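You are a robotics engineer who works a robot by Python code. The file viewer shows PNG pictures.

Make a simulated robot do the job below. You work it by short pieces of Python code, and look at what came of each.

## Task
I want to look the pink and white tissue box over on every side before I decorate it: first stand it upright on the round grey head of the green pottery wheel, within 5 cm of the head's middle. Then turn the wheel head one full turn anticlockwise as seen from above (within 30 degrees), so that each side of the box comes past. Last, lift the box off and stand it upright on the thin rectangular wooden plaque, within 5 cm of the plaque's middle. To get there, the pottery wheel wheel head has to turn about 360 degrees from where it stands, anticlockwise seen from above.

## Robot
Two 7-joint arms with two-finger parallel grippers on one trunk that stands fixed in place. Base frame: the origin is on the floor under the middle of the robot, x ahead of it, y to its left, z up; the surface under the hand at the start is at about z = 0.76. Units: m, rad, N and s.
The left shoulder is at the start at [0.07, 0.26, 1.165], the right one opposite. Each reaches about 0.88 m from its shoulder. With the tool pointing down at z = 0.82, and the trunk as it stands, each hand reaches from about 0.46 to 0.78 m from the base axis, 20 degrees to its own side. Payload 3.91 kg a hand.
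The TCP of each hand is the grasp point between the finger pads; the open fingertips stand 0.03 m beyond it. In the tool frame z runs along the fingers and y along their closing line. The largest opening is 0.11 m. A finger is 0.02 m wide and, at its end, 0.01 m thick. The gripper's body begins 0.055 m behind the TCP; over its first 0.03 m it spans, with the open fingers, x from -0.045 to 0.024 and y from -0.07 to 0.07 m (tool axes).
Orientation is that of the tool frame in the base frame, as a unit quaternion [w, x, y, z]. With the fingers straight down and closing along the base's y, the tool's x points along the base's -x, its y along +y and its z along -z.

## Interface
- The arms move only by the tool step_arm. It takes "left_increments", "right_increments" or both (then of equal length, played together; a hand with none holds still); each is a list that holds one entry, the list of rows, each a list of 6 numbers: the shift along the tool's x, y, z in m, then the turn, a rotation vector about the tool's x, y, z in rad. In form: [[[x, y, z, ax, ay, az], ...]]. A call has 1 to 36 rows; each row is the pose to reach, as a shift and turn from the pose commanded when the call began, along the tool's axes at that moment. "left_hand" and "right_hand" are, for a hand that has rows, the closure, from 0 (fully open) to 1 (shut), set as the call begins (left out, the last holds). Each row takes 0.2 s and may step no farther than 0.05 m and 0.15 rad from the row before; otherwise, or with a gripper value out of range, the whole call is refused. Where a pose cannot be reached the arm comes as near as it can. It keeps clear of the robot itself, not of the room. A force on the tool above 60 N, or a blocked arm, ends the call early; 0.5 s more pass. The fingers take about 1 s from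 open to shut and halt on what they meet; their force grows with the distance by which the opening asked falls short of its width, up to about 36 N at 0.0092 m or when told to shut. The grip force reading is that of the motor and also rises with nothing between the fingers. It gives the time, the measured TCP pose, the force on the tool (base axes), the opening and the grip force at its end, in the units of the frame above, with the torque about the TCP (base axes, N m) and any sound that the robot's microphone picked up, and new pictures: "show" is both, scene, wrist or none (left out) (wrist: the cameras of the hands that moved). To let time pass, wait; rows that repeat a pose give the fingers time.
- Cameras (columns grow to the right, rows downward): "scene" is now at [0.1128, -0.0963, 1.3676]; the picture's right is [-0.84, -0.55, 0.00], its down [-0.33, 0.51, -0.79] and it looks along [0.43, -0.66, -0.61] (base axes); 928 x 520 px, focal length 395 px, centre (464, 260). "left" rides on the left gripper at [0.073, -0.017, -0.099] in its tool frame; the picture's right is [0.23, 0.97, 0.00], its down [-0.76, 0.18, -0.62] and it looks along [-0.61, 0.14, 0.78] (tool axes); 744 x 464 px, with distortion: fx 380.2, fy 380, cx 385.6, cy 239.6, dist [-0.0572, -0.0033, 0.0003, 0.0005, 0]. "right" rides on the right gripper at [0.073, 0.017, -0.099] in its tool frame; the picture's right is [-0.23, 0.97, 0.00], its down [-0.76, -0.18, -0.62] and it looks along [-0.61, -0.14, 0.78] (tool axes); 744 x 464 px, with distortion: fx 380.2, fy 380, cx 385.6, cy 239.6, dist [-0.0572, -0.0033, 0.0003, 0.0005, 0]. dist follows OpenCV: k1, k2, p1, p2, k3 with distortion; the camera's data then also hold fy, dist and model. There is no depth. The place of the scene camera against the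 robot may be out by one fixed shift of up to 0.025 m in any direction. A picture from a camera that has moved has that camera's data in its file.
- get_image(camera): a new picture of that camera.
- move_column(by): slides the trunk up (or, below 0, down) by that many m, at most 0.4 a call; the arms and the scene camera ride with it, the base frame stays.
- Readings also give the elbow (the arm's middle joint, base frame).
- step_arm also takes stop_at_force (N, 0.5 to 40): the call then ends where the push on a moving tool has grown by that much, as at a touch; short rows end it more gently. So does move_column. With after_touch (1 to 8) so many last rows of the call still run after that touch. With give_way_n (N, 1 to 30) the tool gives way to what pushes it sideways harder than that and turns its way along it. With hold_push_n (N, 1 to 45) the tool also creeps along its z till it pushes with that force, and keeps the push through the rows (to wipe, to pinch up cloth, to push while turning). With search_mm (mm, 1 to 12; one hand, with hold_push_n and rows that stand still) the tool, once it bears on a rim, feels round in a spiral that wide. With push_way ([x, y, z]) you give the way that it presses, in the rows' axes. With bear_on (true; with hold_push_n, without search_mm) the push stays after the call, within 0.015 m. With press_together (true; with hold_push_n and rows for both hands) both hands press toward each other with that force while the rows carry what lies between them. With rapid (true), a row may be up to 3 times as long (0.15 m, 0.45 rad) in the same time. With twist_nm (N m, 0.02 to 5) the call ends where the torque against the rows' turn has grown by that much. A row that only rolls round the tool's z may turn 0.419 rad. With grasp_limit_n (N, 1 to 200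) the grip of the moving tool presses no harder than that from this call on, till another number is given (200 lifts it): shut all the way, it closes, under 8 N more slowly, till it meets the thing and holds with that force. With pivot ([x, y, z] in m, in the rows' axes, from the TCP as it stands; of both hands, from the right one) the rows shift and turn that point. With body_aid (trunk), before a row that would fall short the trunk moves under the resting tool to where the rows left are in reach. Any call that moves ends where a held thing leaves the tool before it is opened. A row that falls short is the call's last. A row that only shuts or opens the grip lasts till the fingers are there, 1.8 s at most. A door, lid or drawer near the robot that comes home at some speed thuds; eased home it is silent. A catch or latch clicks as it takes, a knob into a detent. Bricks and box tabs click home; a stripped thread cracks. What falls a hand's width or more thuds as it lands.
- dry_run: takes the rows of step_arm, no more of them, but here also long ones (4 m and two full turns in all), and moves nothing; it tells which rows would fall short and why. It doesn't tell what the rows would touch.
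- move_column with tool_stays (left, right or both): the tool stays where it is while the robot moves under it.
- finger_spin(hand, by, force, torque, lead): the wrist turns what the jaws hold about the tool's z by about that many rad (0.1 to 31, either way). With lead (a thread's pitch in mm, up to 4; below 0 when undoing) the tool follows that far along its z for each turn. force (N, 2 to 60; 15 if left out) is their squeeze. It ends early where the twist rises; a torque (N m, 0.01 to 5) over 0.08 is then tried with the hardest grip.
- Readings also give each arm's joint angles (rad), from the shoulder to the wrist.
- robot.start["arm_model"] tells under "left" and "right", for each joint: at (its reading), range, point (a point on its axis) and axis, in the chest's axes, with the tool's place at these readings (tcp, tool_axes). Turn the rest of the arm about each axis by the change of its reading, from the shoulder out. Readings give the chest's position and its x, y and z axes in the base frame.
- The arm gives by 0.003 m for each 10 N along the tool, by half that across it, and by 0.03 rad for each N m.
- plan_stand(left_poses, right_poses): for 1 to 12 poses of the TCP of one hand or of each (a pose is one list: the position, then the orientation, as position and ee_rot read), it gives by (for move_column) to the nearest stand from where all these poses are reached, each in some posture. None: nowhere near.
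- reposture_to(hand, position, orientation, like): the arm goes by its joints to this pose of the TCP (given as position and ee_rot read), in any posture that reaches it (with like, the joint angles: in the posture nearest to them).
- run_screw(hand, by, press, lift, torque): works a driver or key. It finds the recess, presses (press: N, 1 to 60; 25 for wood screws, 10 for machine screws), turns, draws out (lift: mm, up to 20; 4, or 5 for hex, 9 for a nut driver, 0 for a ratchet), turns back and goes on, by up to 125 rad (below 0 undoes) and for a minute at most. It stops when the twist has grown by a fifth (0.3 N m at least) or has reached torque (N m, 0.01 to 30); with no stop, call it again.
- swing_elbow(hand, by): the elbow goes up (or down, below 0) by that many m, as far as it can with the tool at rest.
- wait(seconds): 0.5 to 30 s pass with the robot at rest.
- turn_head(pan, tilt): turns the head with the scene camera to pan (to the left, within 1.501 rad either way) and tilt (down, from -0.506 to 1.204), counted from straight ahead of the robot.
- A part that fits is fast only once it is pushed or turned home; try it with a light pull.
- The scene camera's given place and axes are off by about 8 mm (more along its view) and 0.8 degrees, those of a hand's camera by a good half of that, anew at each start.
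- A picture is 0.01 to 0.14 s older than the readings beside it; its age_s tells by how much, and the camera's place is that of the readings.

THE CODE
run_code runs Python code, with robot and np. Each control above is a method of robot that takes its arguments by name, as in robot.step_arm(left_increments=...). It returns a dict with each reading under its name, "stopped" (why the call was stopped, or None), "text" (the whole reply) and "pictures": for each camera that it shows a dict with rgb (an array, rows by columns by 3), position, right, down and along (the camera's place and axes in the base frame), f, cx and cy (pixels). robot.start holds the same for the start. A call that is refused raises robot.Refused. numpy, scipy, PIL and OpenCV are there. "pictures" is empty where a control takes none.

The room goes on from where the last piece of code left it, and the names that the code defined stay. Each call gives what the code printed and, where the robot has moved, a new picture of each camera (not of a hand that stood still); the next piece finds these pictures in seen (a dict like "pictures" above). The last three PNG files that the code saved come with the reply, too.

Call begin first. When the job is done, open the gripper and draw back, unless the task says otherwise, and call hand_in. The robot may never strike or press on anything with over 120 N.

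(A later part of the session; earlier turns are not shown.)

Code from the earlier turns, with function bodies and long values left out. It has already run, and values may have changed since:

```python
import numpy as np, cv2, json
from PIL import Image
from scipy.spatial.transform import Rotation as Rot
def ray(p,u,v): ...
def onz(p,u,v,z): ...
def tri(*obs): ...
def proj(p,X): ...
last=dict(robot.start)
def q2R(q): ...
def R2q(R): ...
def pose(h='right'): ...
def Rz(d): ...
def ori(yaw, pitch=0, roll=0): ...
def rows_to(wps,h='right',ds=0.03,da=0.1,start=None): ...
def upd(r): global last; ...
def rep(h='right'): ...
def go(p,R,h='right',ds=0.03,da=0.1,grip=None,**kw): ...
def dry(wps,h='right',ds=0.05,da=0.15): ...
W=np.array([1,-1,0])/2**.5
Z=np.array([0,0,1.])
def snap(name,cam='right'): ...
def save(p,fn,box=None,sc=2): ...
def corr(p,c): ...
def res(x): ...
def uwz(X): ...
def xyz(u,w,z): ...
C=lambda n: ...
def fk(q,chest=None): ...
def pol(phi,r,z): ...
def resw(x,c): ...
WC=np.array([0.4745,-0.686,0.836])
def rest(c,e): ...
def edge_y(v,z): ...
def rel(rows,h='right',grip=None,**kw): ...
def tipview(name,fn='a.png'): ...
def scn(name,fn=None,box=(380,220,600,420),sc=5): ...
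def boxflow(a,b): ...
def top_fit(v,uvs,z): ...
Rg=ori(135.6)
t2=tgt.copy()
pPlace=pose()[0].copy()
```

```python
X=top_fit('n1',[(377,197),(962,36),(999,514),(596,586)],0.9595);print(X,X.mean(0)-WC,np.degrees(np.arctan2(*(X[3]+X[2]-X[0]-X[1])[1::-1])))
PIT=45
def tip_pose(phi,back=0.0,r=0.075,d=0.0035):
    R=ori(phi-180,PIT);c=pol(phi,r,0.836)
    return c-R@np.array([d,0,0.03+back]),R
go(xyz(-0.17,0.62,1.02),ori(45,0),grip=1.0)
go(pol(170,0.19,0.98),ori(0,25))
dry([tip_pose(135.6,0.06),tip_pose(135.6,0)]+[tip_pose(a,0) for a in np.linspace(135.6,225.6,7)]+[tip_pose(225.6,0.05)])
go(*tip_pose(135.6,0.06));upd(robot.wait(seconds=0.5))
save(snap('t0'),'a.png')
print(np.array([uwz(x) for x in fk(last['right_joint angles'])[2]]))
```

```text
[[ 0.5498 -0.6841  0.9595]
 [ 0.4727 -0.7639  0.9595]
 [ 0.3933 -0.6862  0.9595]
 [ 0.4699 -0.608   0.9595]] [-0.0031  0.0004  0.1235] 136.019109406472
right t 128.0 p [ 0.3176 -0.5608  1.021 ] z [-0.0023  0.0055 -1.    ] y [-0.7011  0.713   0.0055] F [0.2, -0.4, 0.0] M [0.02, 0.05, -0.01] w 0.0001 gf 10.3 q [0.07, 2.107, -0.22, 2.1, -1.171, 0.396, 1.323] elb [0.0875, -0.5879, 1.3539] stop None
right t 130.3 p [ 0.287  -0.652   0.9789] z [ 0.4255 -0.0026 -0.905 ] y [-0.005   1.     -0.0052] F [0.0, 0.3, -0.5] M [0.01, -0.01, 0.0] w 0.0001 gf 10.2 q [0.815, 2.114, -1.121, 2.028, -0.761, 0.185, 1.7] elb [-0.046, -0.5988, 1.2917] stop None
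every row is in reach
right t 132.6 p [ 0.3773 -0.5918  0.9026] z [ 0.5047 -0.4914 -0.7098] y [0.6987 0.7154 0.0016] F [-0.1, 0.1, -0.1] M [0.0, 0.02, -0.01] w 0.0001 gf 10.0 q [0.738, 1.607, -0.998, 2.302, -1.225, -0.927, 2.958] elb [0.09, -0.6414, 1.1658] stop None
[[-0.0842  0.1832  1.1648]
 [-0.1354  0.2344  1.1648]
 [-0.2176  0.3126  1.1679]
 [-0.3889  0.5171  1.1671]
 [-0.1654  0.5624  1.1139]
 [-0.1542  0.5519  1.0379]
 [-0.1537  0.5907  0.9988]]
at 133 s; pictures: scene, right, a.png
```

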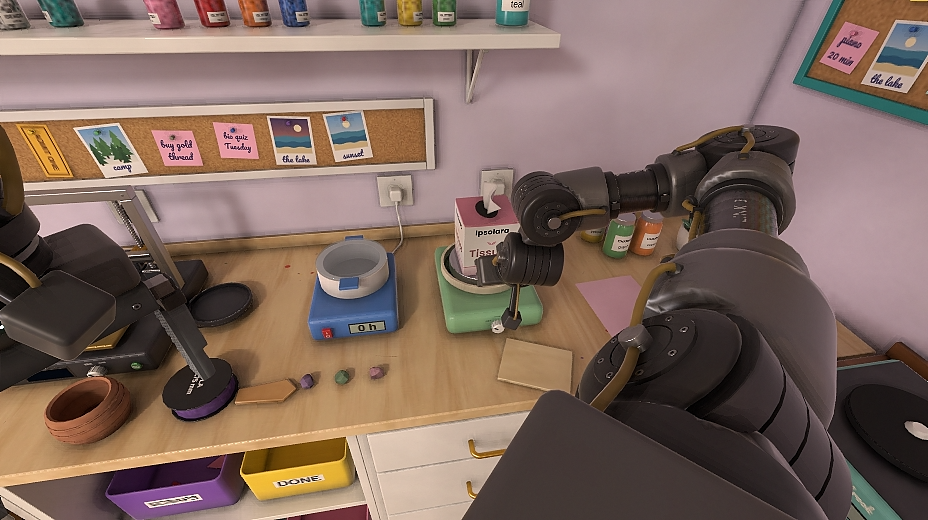

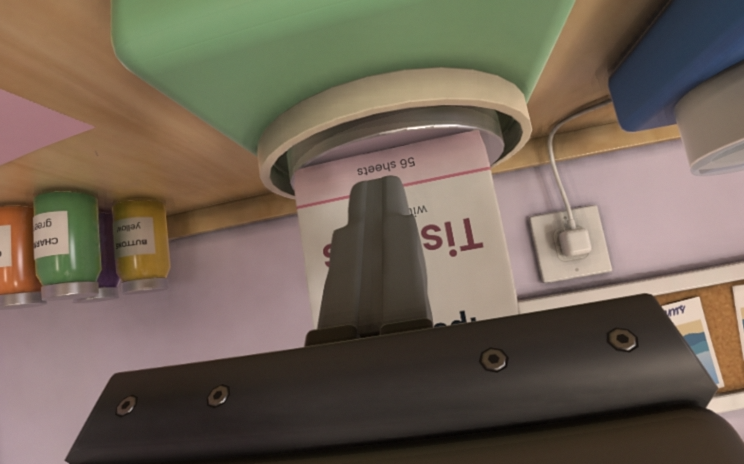

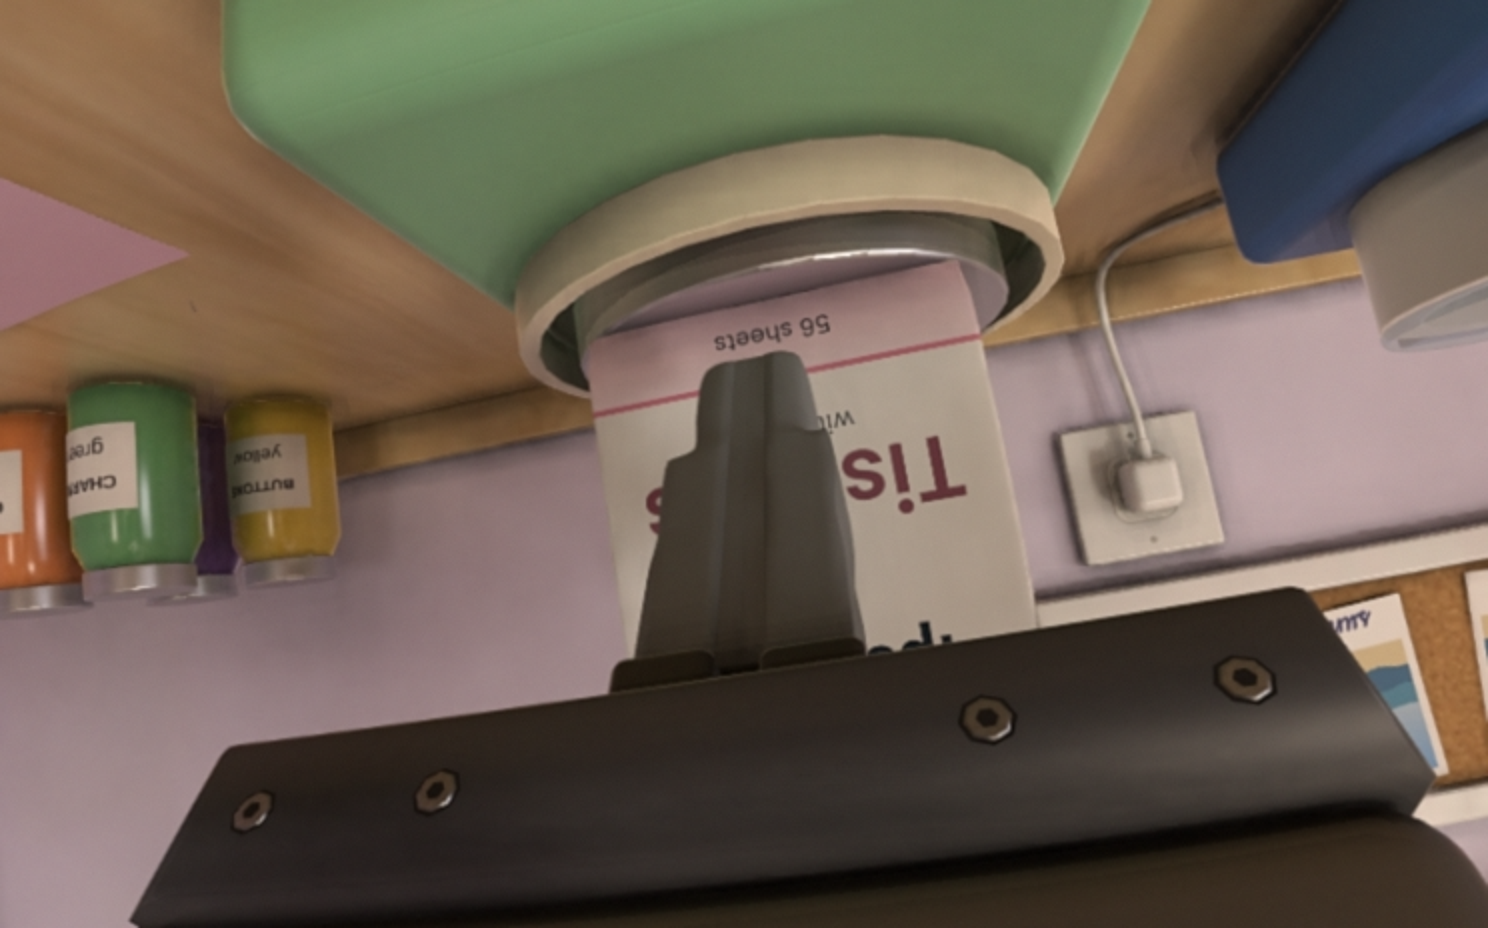

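```python
def rphi(X): d=X-WC;return round(float(np.hypot(d[0],d[1])),4),round(float(np.degrees(np.arctan2(d[1],d[0]))%360),1)
X=top_fit('t0',[(594,341),(958,260),(776,301),(800,258),(700,285),(900,251)],0.836);print([rphi(x) for x in X])
go(*tip_pose(136,0.012),ds=0.008,stop_at_force=4);upd(robot.wait(seconds=0.5))
def overlay(name,fn,box=(230,60,530,300),sc=4):
    p=C(name);im=Image.fromarray(p['rgb']).crop(box);im=np.array(im.resize((im.width*sc,im.height*sc),Image.BICUBIC))
    for r_,z_,col in((0.075,0.836,(0,255,0)),(0.088,0.8305,(0,0,255))):
        for q in proj(p,[pol(a,r_,z_) for a in range(0,360,4)]):
            cv2.circle(im,(int((q[0]+.5-box[0])*sc),int((q[1]+.5-box[1])*sc)),2,col,-1)
    Image.fromarray(im).save(fn)
snap('t1');overlay('t1','a.png')
```

```text
[(0.0781, 182.2), (0.0763, 91.4), (0.0532, 135.6), (0.0805, 128.2), (0.0789, 148.1), (0.079, 108.1)]
right t 135.5 p [ 0.4025 -0.6134  0.868 ] z [ 0.5057 -0.497  -0.7052] y [ 0.6991  0.715  -0.0026] F [0.1, 0.2, -0.2] M [0.0, 0.01, -0.01] w 0.0001 gf 9.8 q [0.67, 1.592, -1.075, 2.136, -0.873, -0.939, 2.656] elb [0.0937, -0.6394, 1.1584] stop None
at 136 s; pictures: scene, right, a.png
```

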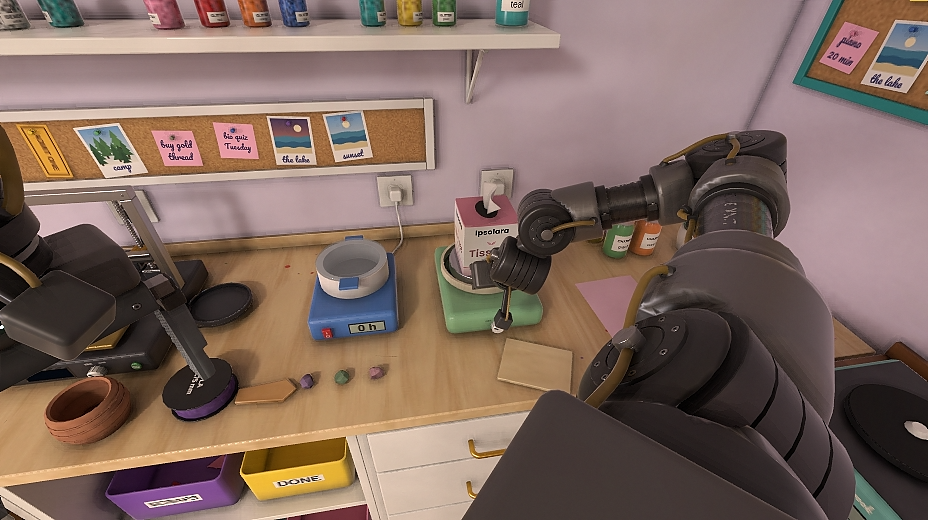

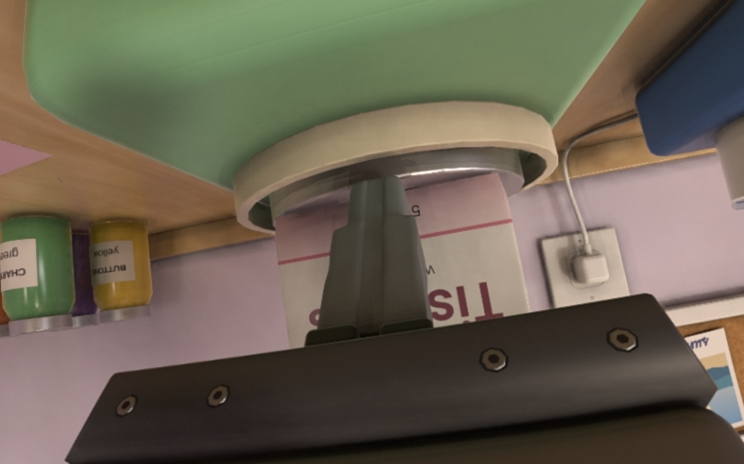

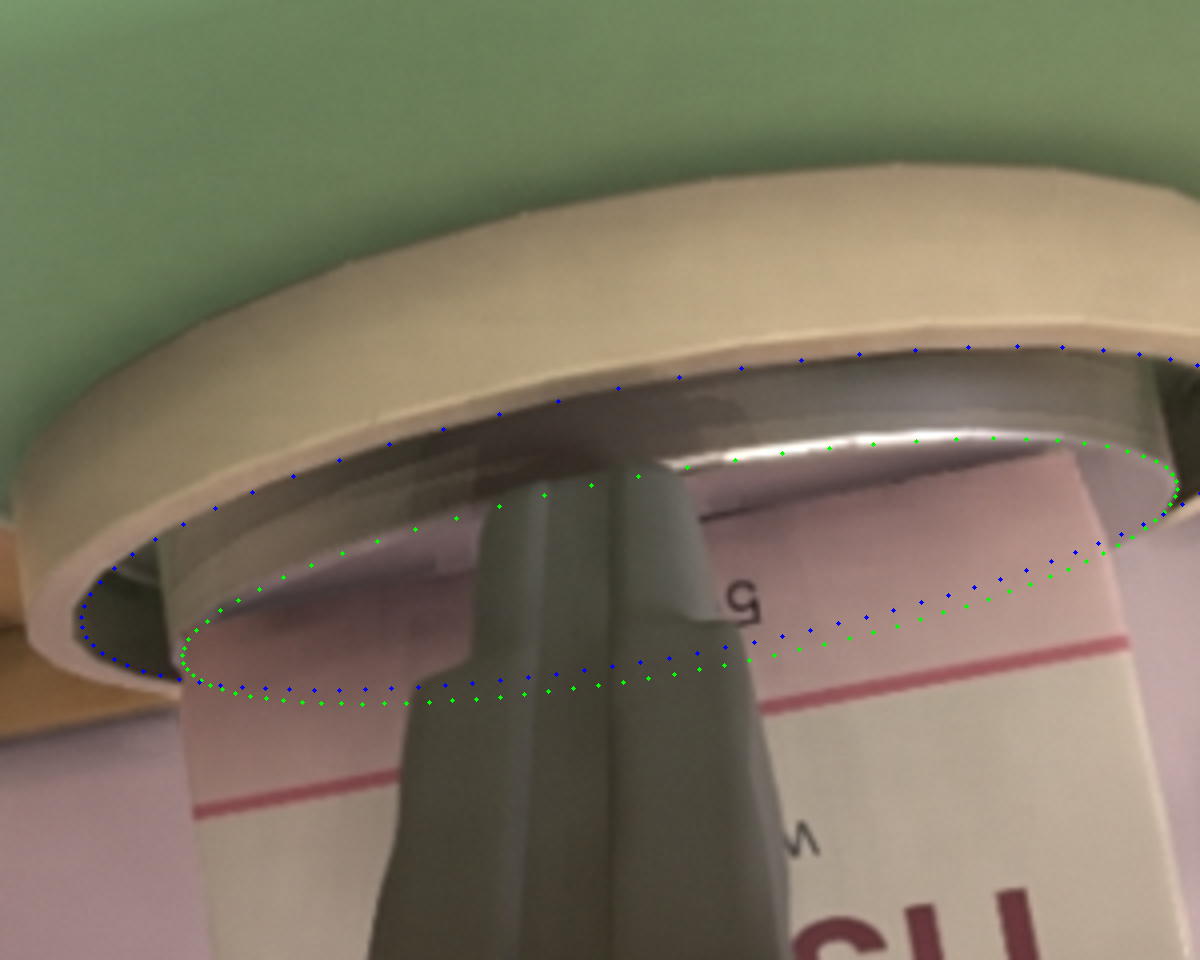

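```python
go(*tip_pose(136,-0.005,d=0.002),ds=0.001,stop_at_force=3)
p,R=pose();print('tip centre',rphi(p+R@np.array([0.002,0,0.03])),(p+R@np.array([0.002,0,0.03]))[2])
overlay_ok=snap('t2');overlay('t2','a.png')
def arc(deg,n,hold=5):
    p0,R0_=pose();rows=[]
    ss=np.linspace(0,1,n+1)[1:];ss=0.5*ss+0.5*(3*ss**2-2*ss**3)
    angs=[0,0]+list(deg*ss)+[deg]
    for a in angs:
        Q=Rz(a);p=WC+Q@(p0-WC);R=Q@R0_
        rows.append(list(np.r_[R0_.T@(p-p0),Rot.from_matrix(R0_.T@R).as_rotvec()]))
    return rel(rows,hold_push_n=hold)
r=arc(20,10);print(r['text'])
upd(robot.wait(seconds=0.5));rep();snap('t3');overlay('t3','b.png')
p,R=pose();print('tip centre',rphi(p+R@np.array([0.002,0,0.03])),(p+R@np.array([0.002,0,0.03]))[2])
```

```text
right t 139.0 p [ 0.4061 -0.6191  0.8612] z [ 0.5057 -0.497  -0.7052] y [ 0.6991  0.715  -0.0026] F [-0.1, -0.5, 0.8] M [0.04, 0.01, 0.03] w 0.0001 gf 10.2 q [0.656, 1.587, -1.087, 2.103, -0.81, -0.934, 2.604] elb [0.0939, -0.6388, 1.1543] stop stopped in row 12 (right hand): the force on the tool changed by as much as was asked; the commanded pose now lies on the row's line, as far along as the tool got
tip centre (0.0758, 135.7) 0.8386270643441023
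right t 141.7 p [ 0.3873 -0.6492  0.8614] z [ 0.6454 -0.2859 -0.7083] y [0.4088 0.9126 0.0041] F [-5.5, 1.7, 3.8] M [-0.01, 0.02, 0.05] w 0.0001 gf 9.9 q [0.534, 1.791, -1.293, 2.021, -0.093, -0.524, 1.965] elb [0.0517, -0.6373, 1.2158] stop None
time: 141.7
left_position: [0.3803, -0.0656, 1.1402]
left_ee_rot: [0.0, 0.0, 1.0, 0.0]
left_force: [0.0, 0.0, 0.2]
left_moment: [0.01, 0.0, -0.01]
left_gripper_width: 0.1101
left_gripper_force: 0.1
left_joint angles: [2.74, -0.234, -2.222, 1.791, -0.297, 0.904, -2.447]
left_elbow: [0.2309, 0.1494, 1.4904]
right_position: [0.3873, -0.6492, 0.8614]
right_ee_rot: [0.374, 0.194, 0.904, -0.078]
right_force: [-5.5, 1.7, 3.8]
right_moment: [-0.01, 0.02, 0.05]
right_gripper_width: 0.0001
right_gripper_force: 9.9
right_joint angles: [0.534, 1.791, -1.293, 2.021, -0.093, -0.524, 1.965]
right_elbow: [0.0517, -0.6373, 1.2158]
right joints allow a turn about the tool's z of: [1.047, -5.061]
trunk travel left (down, up): [-0.675, 0.265]
chest position: [-0.0008, 0.0002, 1.1644]
chest axes: [[1.0, -0.0001, 0.0009], [0.0001, 1.0, -0.0004], [-0.0009, 0.0004, 1.0]]
head pan, tilt: [-0.949, 0.66]
right t 142.2 p [ 0.3873 -0.6492  0.8614] z [ 0.6454 -0.2859 -0.7083] y [0.4088 0.9126 0.0041] F [-4.8, 2.6, 4.1] M [0.03, 0.04, 0.0] w 0.0001 gf 10.1 q [0.534, 1.791, -1.293, 2.023, -0.093, -0.525, 1.965] elb [0.0517, -0.6373, 1.2158] stop None
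tip centre (0.0749, 157.4) 0.838738728952091
at 142 s; pictures: scene, right, a.png, b.png
```

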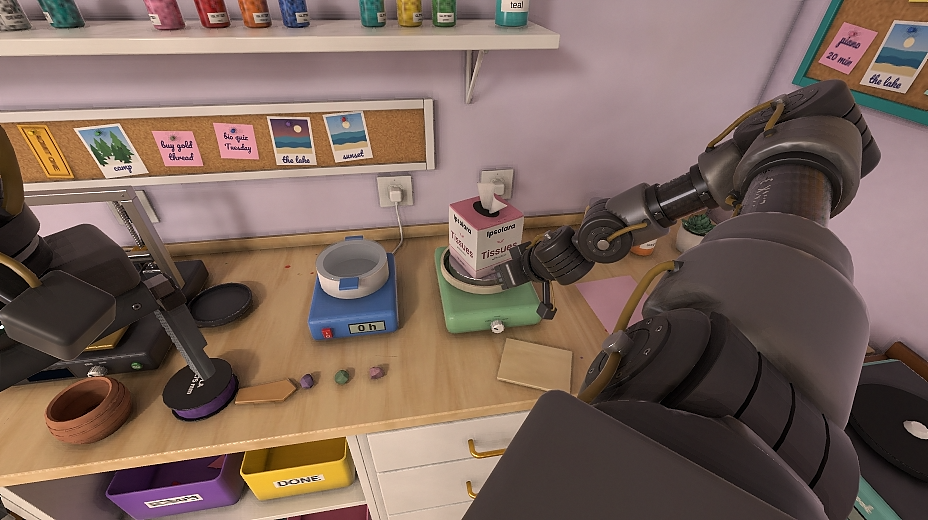

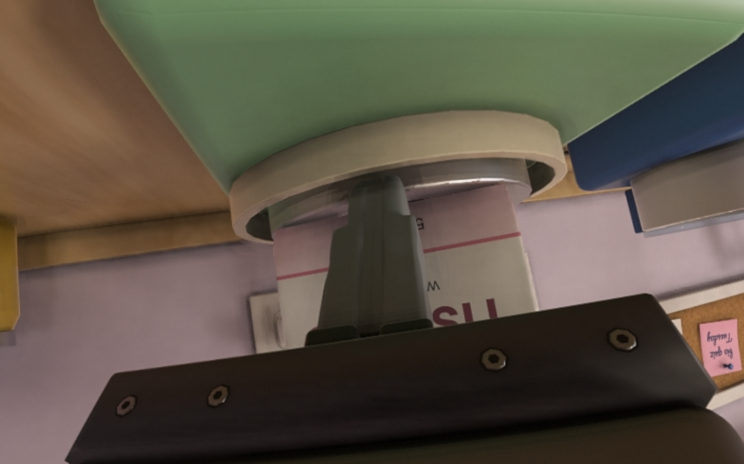

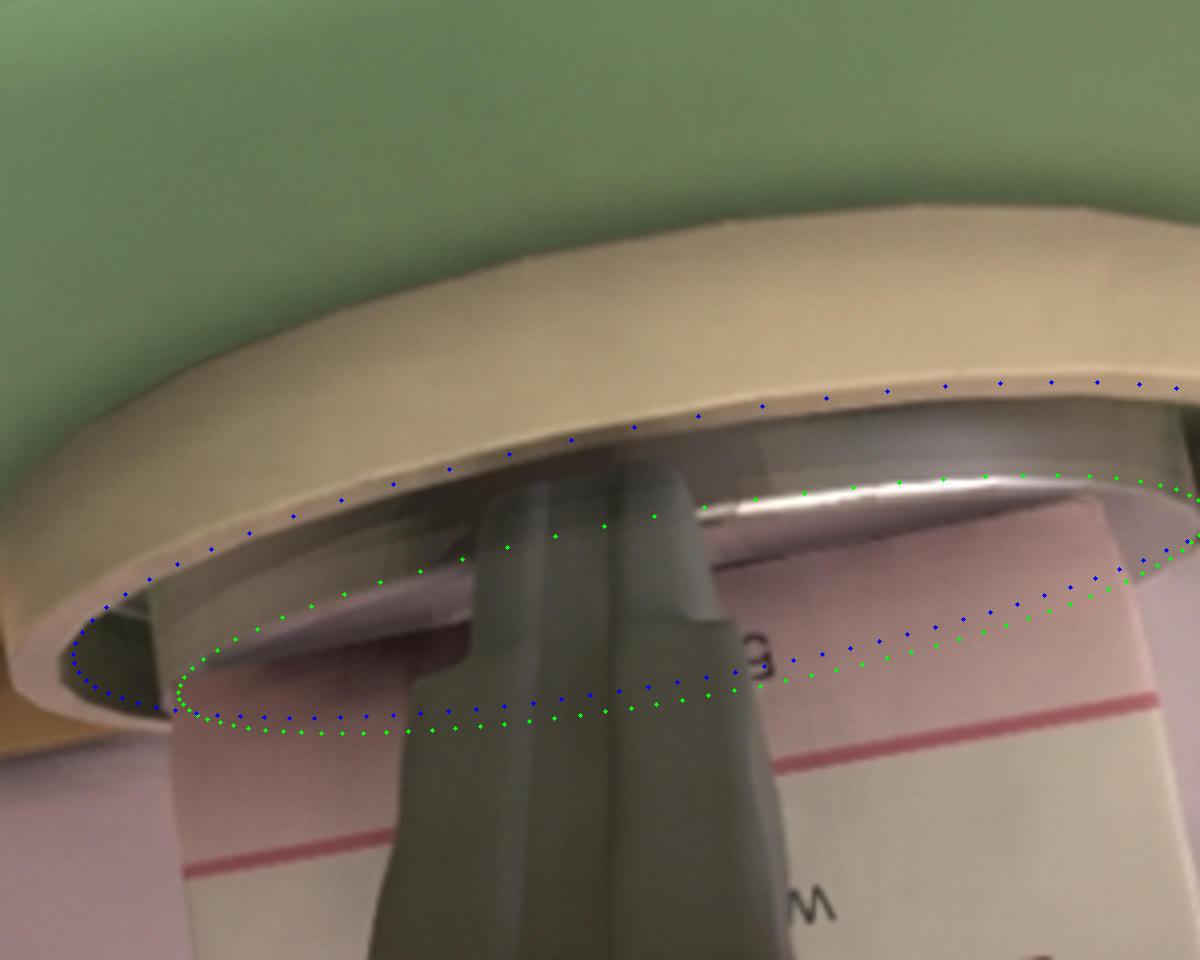

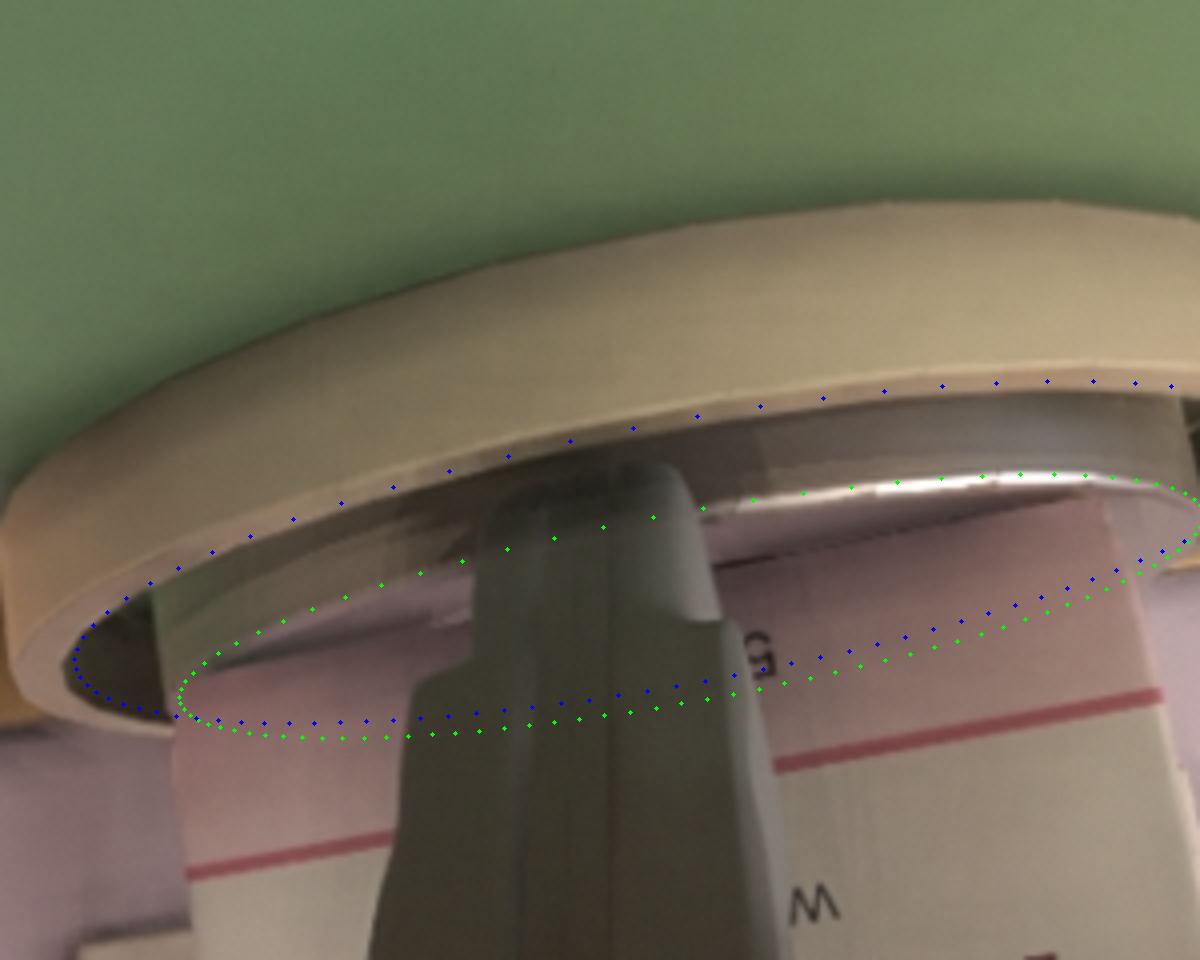

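```python
def tipinfo():
    p,R=pose();t=p+R@np.array([0.002,0,0.03]);print('tip',rphi(t),round(t[2],4),'hand phi',round(np.degrees(np.arctan2(-R[1,2],-R[0,2]))%360,1))
r=arc(69,28);tipinfo();upd(robot.wait(seconds=0.5));snap('t4');overlay('t4','a.png')
rel([[0,0,-z,0,0,0] for z in (0.002,0.004,0.008,0.015,0.025,0.035)])
upd(robot.wait(seconds=1));scn('s8','b.png',(420,160,600,340),6)
print(np.array([uwz(x) for x in fk(last['right_joint angles'])[2]]))
```

```text
right t 148.7 p [ 0.4085 -0.7539  0.8613] z [ 0.5021  0.4975 -0.7074] y [-0.7054  0.7088 -0.0023] F [-1.4, -1.6, 2.0] M [0.0, -0.02, -0.02] w 0.0001 gf 10.1 q [1.346, 1.283, -1.998, 0.483, -0.88, 1.295, 0.36] elb [0.1968, -0.6164, 1.1231] stop None
tip (0.0749, 226.1) 0.8387 hand phi 224.7
right t 150.8 p [ 0.3923 -0.7706  0.8857] z [ 0.5015  0.495  -0.7096] y [-0.7046  0.7096 -0.003 ] F [-1.1, -0.1, 0.3] M [0.03, 0.04, 0.01] w 0.0001 gf 9.6 q [1.461, 1.292, -2.194, 0.438, -0.855, 1.405, 0.37] elb [0.1956, -0.6169, 1.132] stop None
[[-0.0835  0.1825  1.1643]
 [-0.1347  0.2337  1.1643]
 [-0.19    0.3328  1.1608]
 [-0.2983  0.5748  1.1321]
 [-0.3604  0.7941  1.0784]
 [-0.402   0.8218  1.0191]
 [-0.3632  0.822   0.9801]]
at 152 s; pictures: scene, right, a.png, b.png
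```

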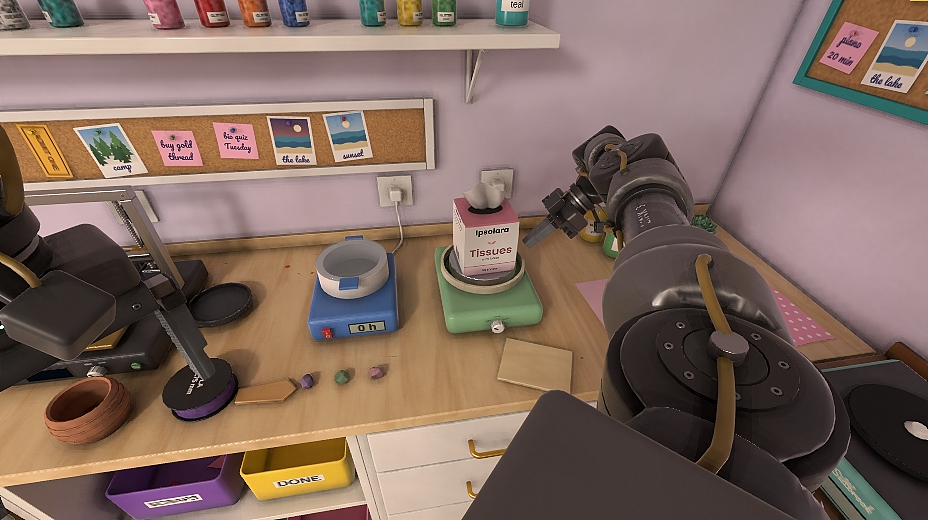

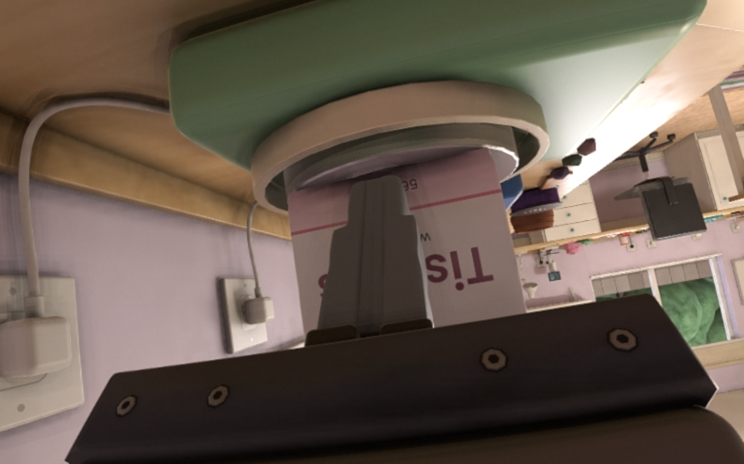

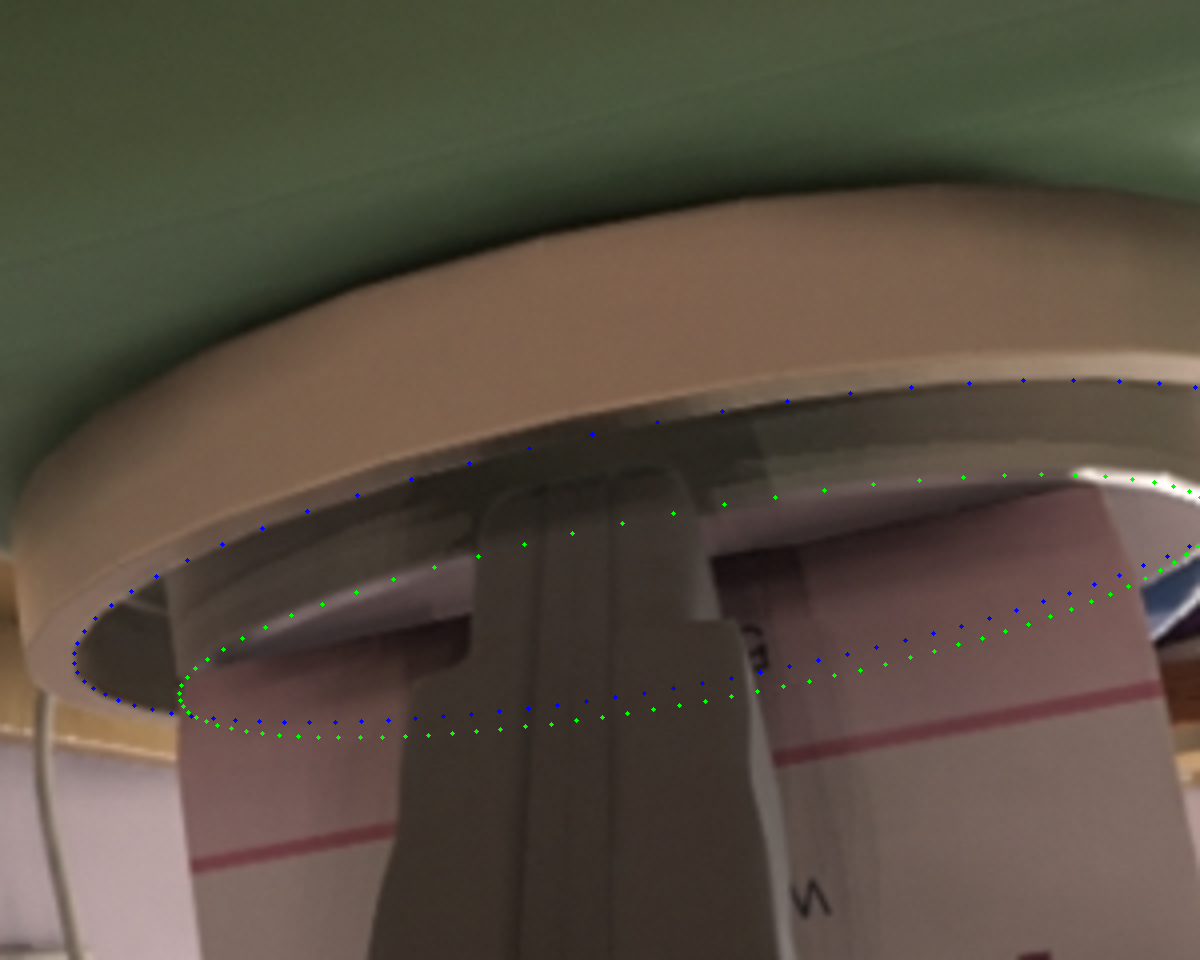

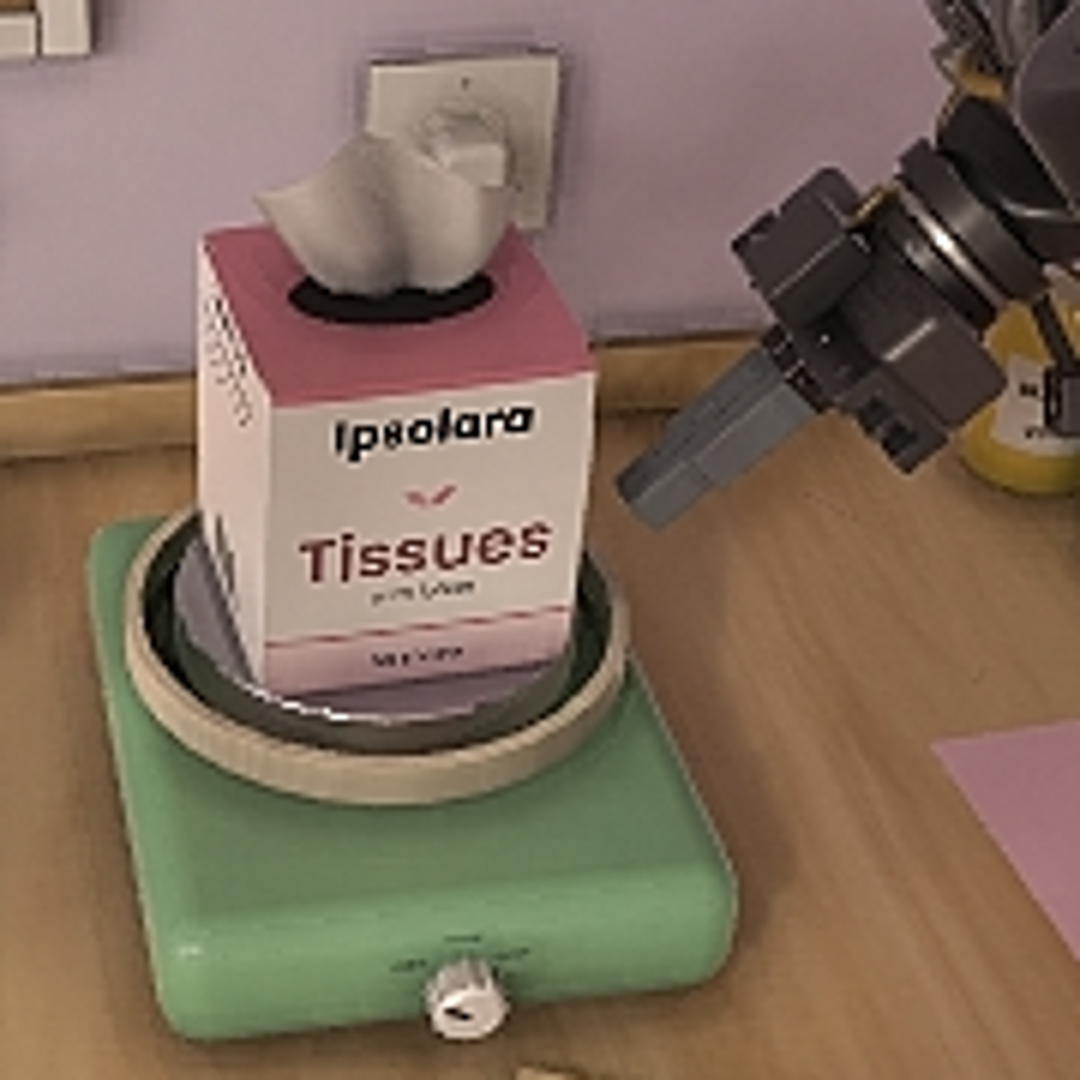

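```python
def path(wps,ds=0.02,da=0.08,**kw):
    rows=rows_to(wps,'right',ds,da);assert len(rows)<=36,len(rows)
    return rel(rows,**kw)
def back_to_start():
    wps=[tip_pose(a,b,d=0.002) for a,b in((212,0.05),(197,0.055),(182,0.055),(167,0.055),(152,0.05),(136,0.035),(136,0.012))]
    r=dry(wps);assert 'every row' in r['text']
    path(wps,stop_at_force=None) if False else path(wps)
def touch():
    go(*tip_pose(136,-0.005,d=0.002),ds=0.001,stop_at_force=3);tipinfo()
    assert last['stopped']
back_to_start();upd(robot.wait(seconds=0.5));snap('t5');overlay('t5','a.png')
touch();snap('t6');overlay('t6','b.png')
```

```text
every row is in reach
right t 157.4 p [ 0.3987 -0.6143  0.866 ] z [ 0.5099 -0.4832 -0.7117] y [0.6895 0.7242 0.0023] F [0.1, -0.8, -0.1] M [0.0, -0.01, 0.03] w 0.0001 gf 10.2 q [1.417, 1.611, -1.824, 2.138, -0.836, -0.927, 2.601] elb [0.0849, -0.6416, 1.1562] stop None
right t 161.3 p [ 0.405  -0.6192  0.8609] z [ 0.5115 -0.4898 -0.706 ] y [0.6939 0.7201 0.0033] F [0.3, -0.2, 0.2] M [-0.04, -0.02, 0.02] w 0.0001 gf 10.3 q [1.398, 1.597, -1.833, 2.1, -0.778, -0.923, 2.564] elb [0.0889, -0.639, 1.1587] stop stopped in row 14 (right hand): the force on the tool changed by as much as was asked; the commanded pose now lies on the row's line, as far along as the tool got
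tip (0.0766, 136.1) 0.8383 hand phi 136.2
at 161 s; pictures: scene, right, a.png, b.png
```

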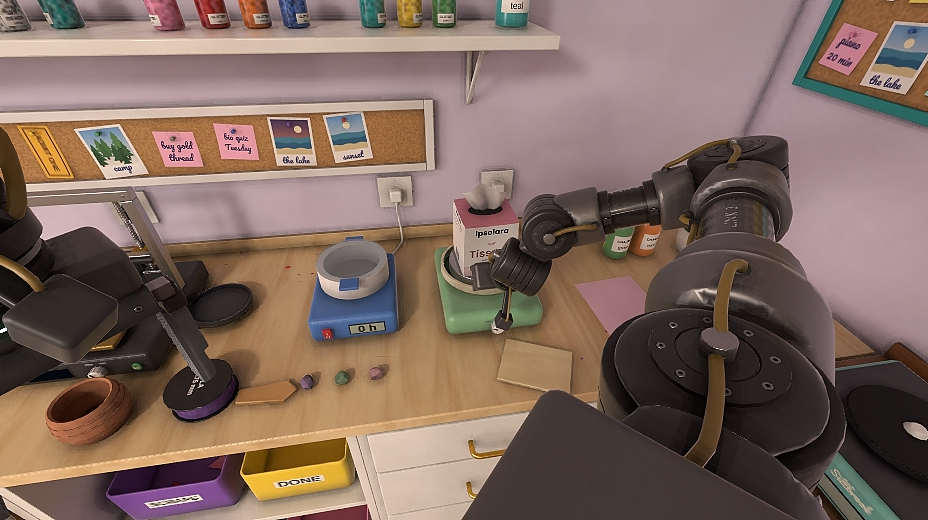

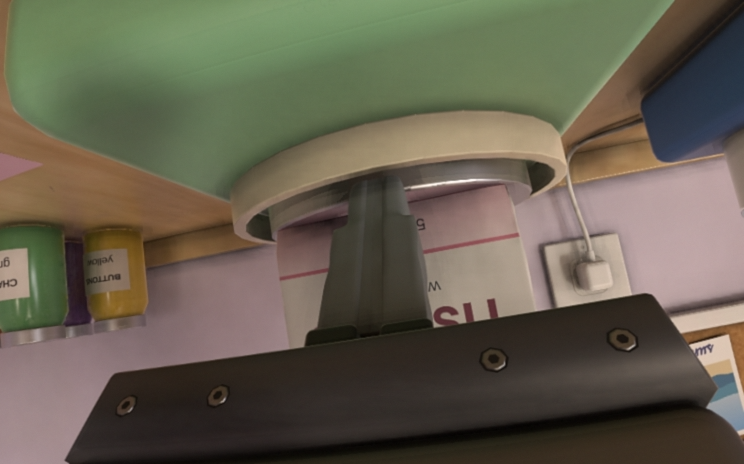

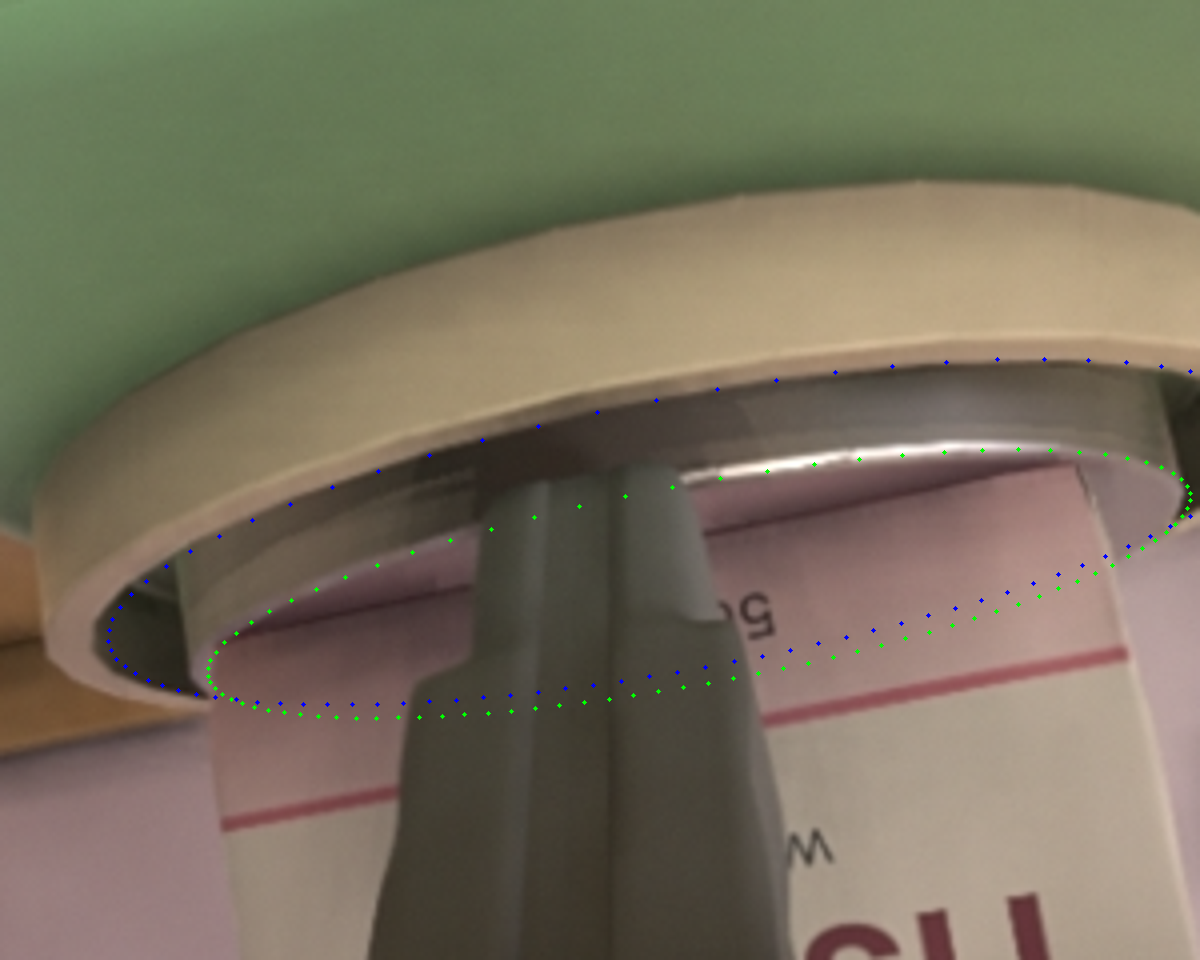

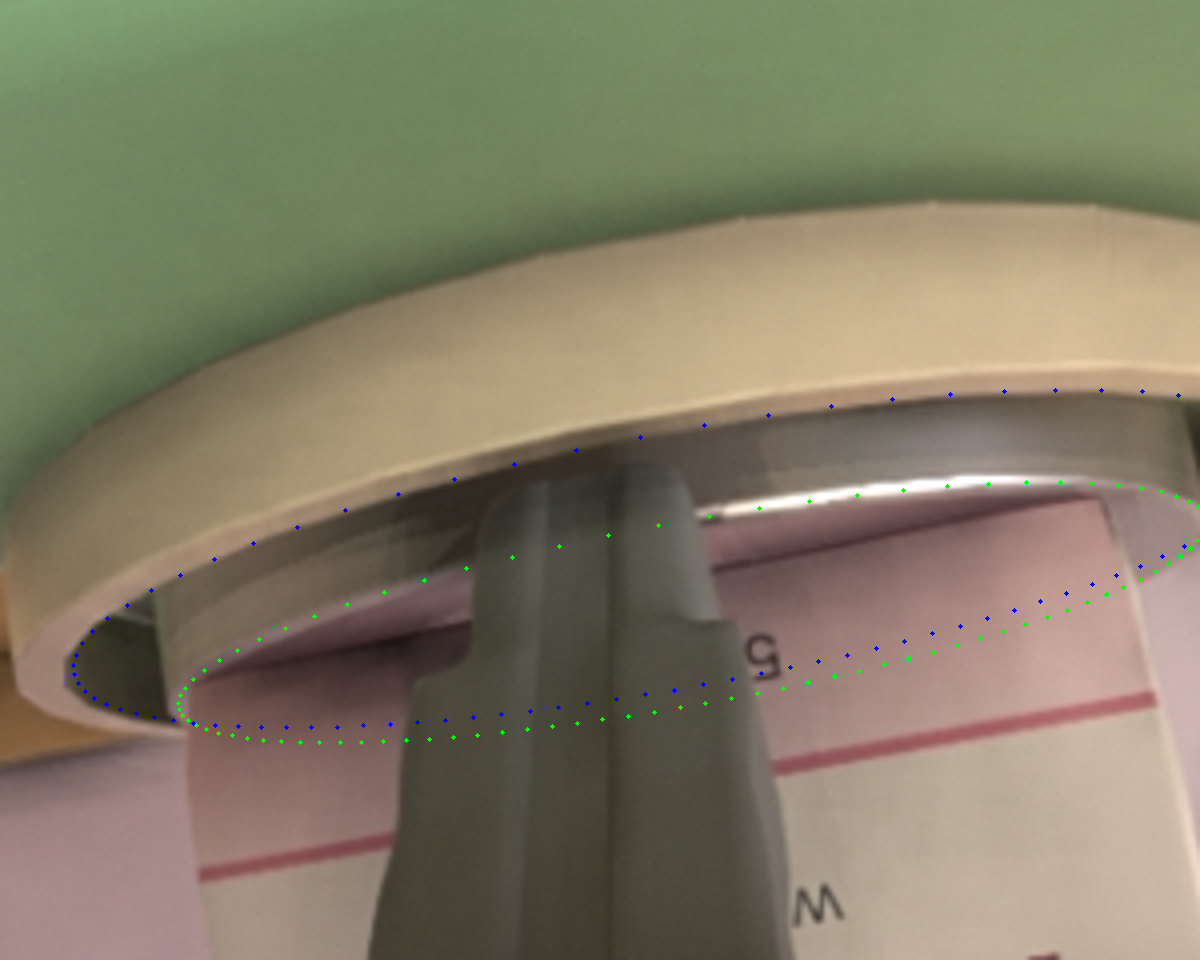

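```python
def stroke(tag,deg=89):
    arc(deg,33);tipinfo();upd(robot.wait(seconds=0.5));snap(tag+'e');overlay(tag+'e','a.png')
    rel([[0,0,-z,0,0,0] for z in (0.002,0.004,0.008,0.015,0.025,0.035)])
    upd(robot.wait(seconds=1));scn(tag+'s','b.png',(420,160,600,340),6)
stroke('q2')
```

```text
right t 168.7 p [ 0.4089 -0.7566  0.8583] z [ 0.4991  0.503  -0.7056] y [-0.7086  0.7056  0.0019] F [-0.4, -0.2, 2.9] M [0.02, -0.05, -0.02] w 0.0001 gf 9.9 q [1.342, 1.312, -2.033, 0.543, -0.71, 1.295, 0.506] elb [0.1876, -0.6169, 1.1227] stop None
tip (0.0765, 227.6) 0.8357 hand phi 225.2
right t 170.8 p [ 0.3913 -0.7743  0.8827] z [ 0.4997  0.5027 -0.7054] y [-0.7074  0.7068  0.0026] F [-0.4, 0.5, 1.0] M [0.03, 0.02, 0.03] w 0.0001 gf 9.8 q [1.457, 1.318, -2.204, 0.483, -0.723, 1.393, 0.485] elb [0.1879, -0.6188, 1.1332] stop None
at 172 s; pictures: scene, right, a.png, b.png
```

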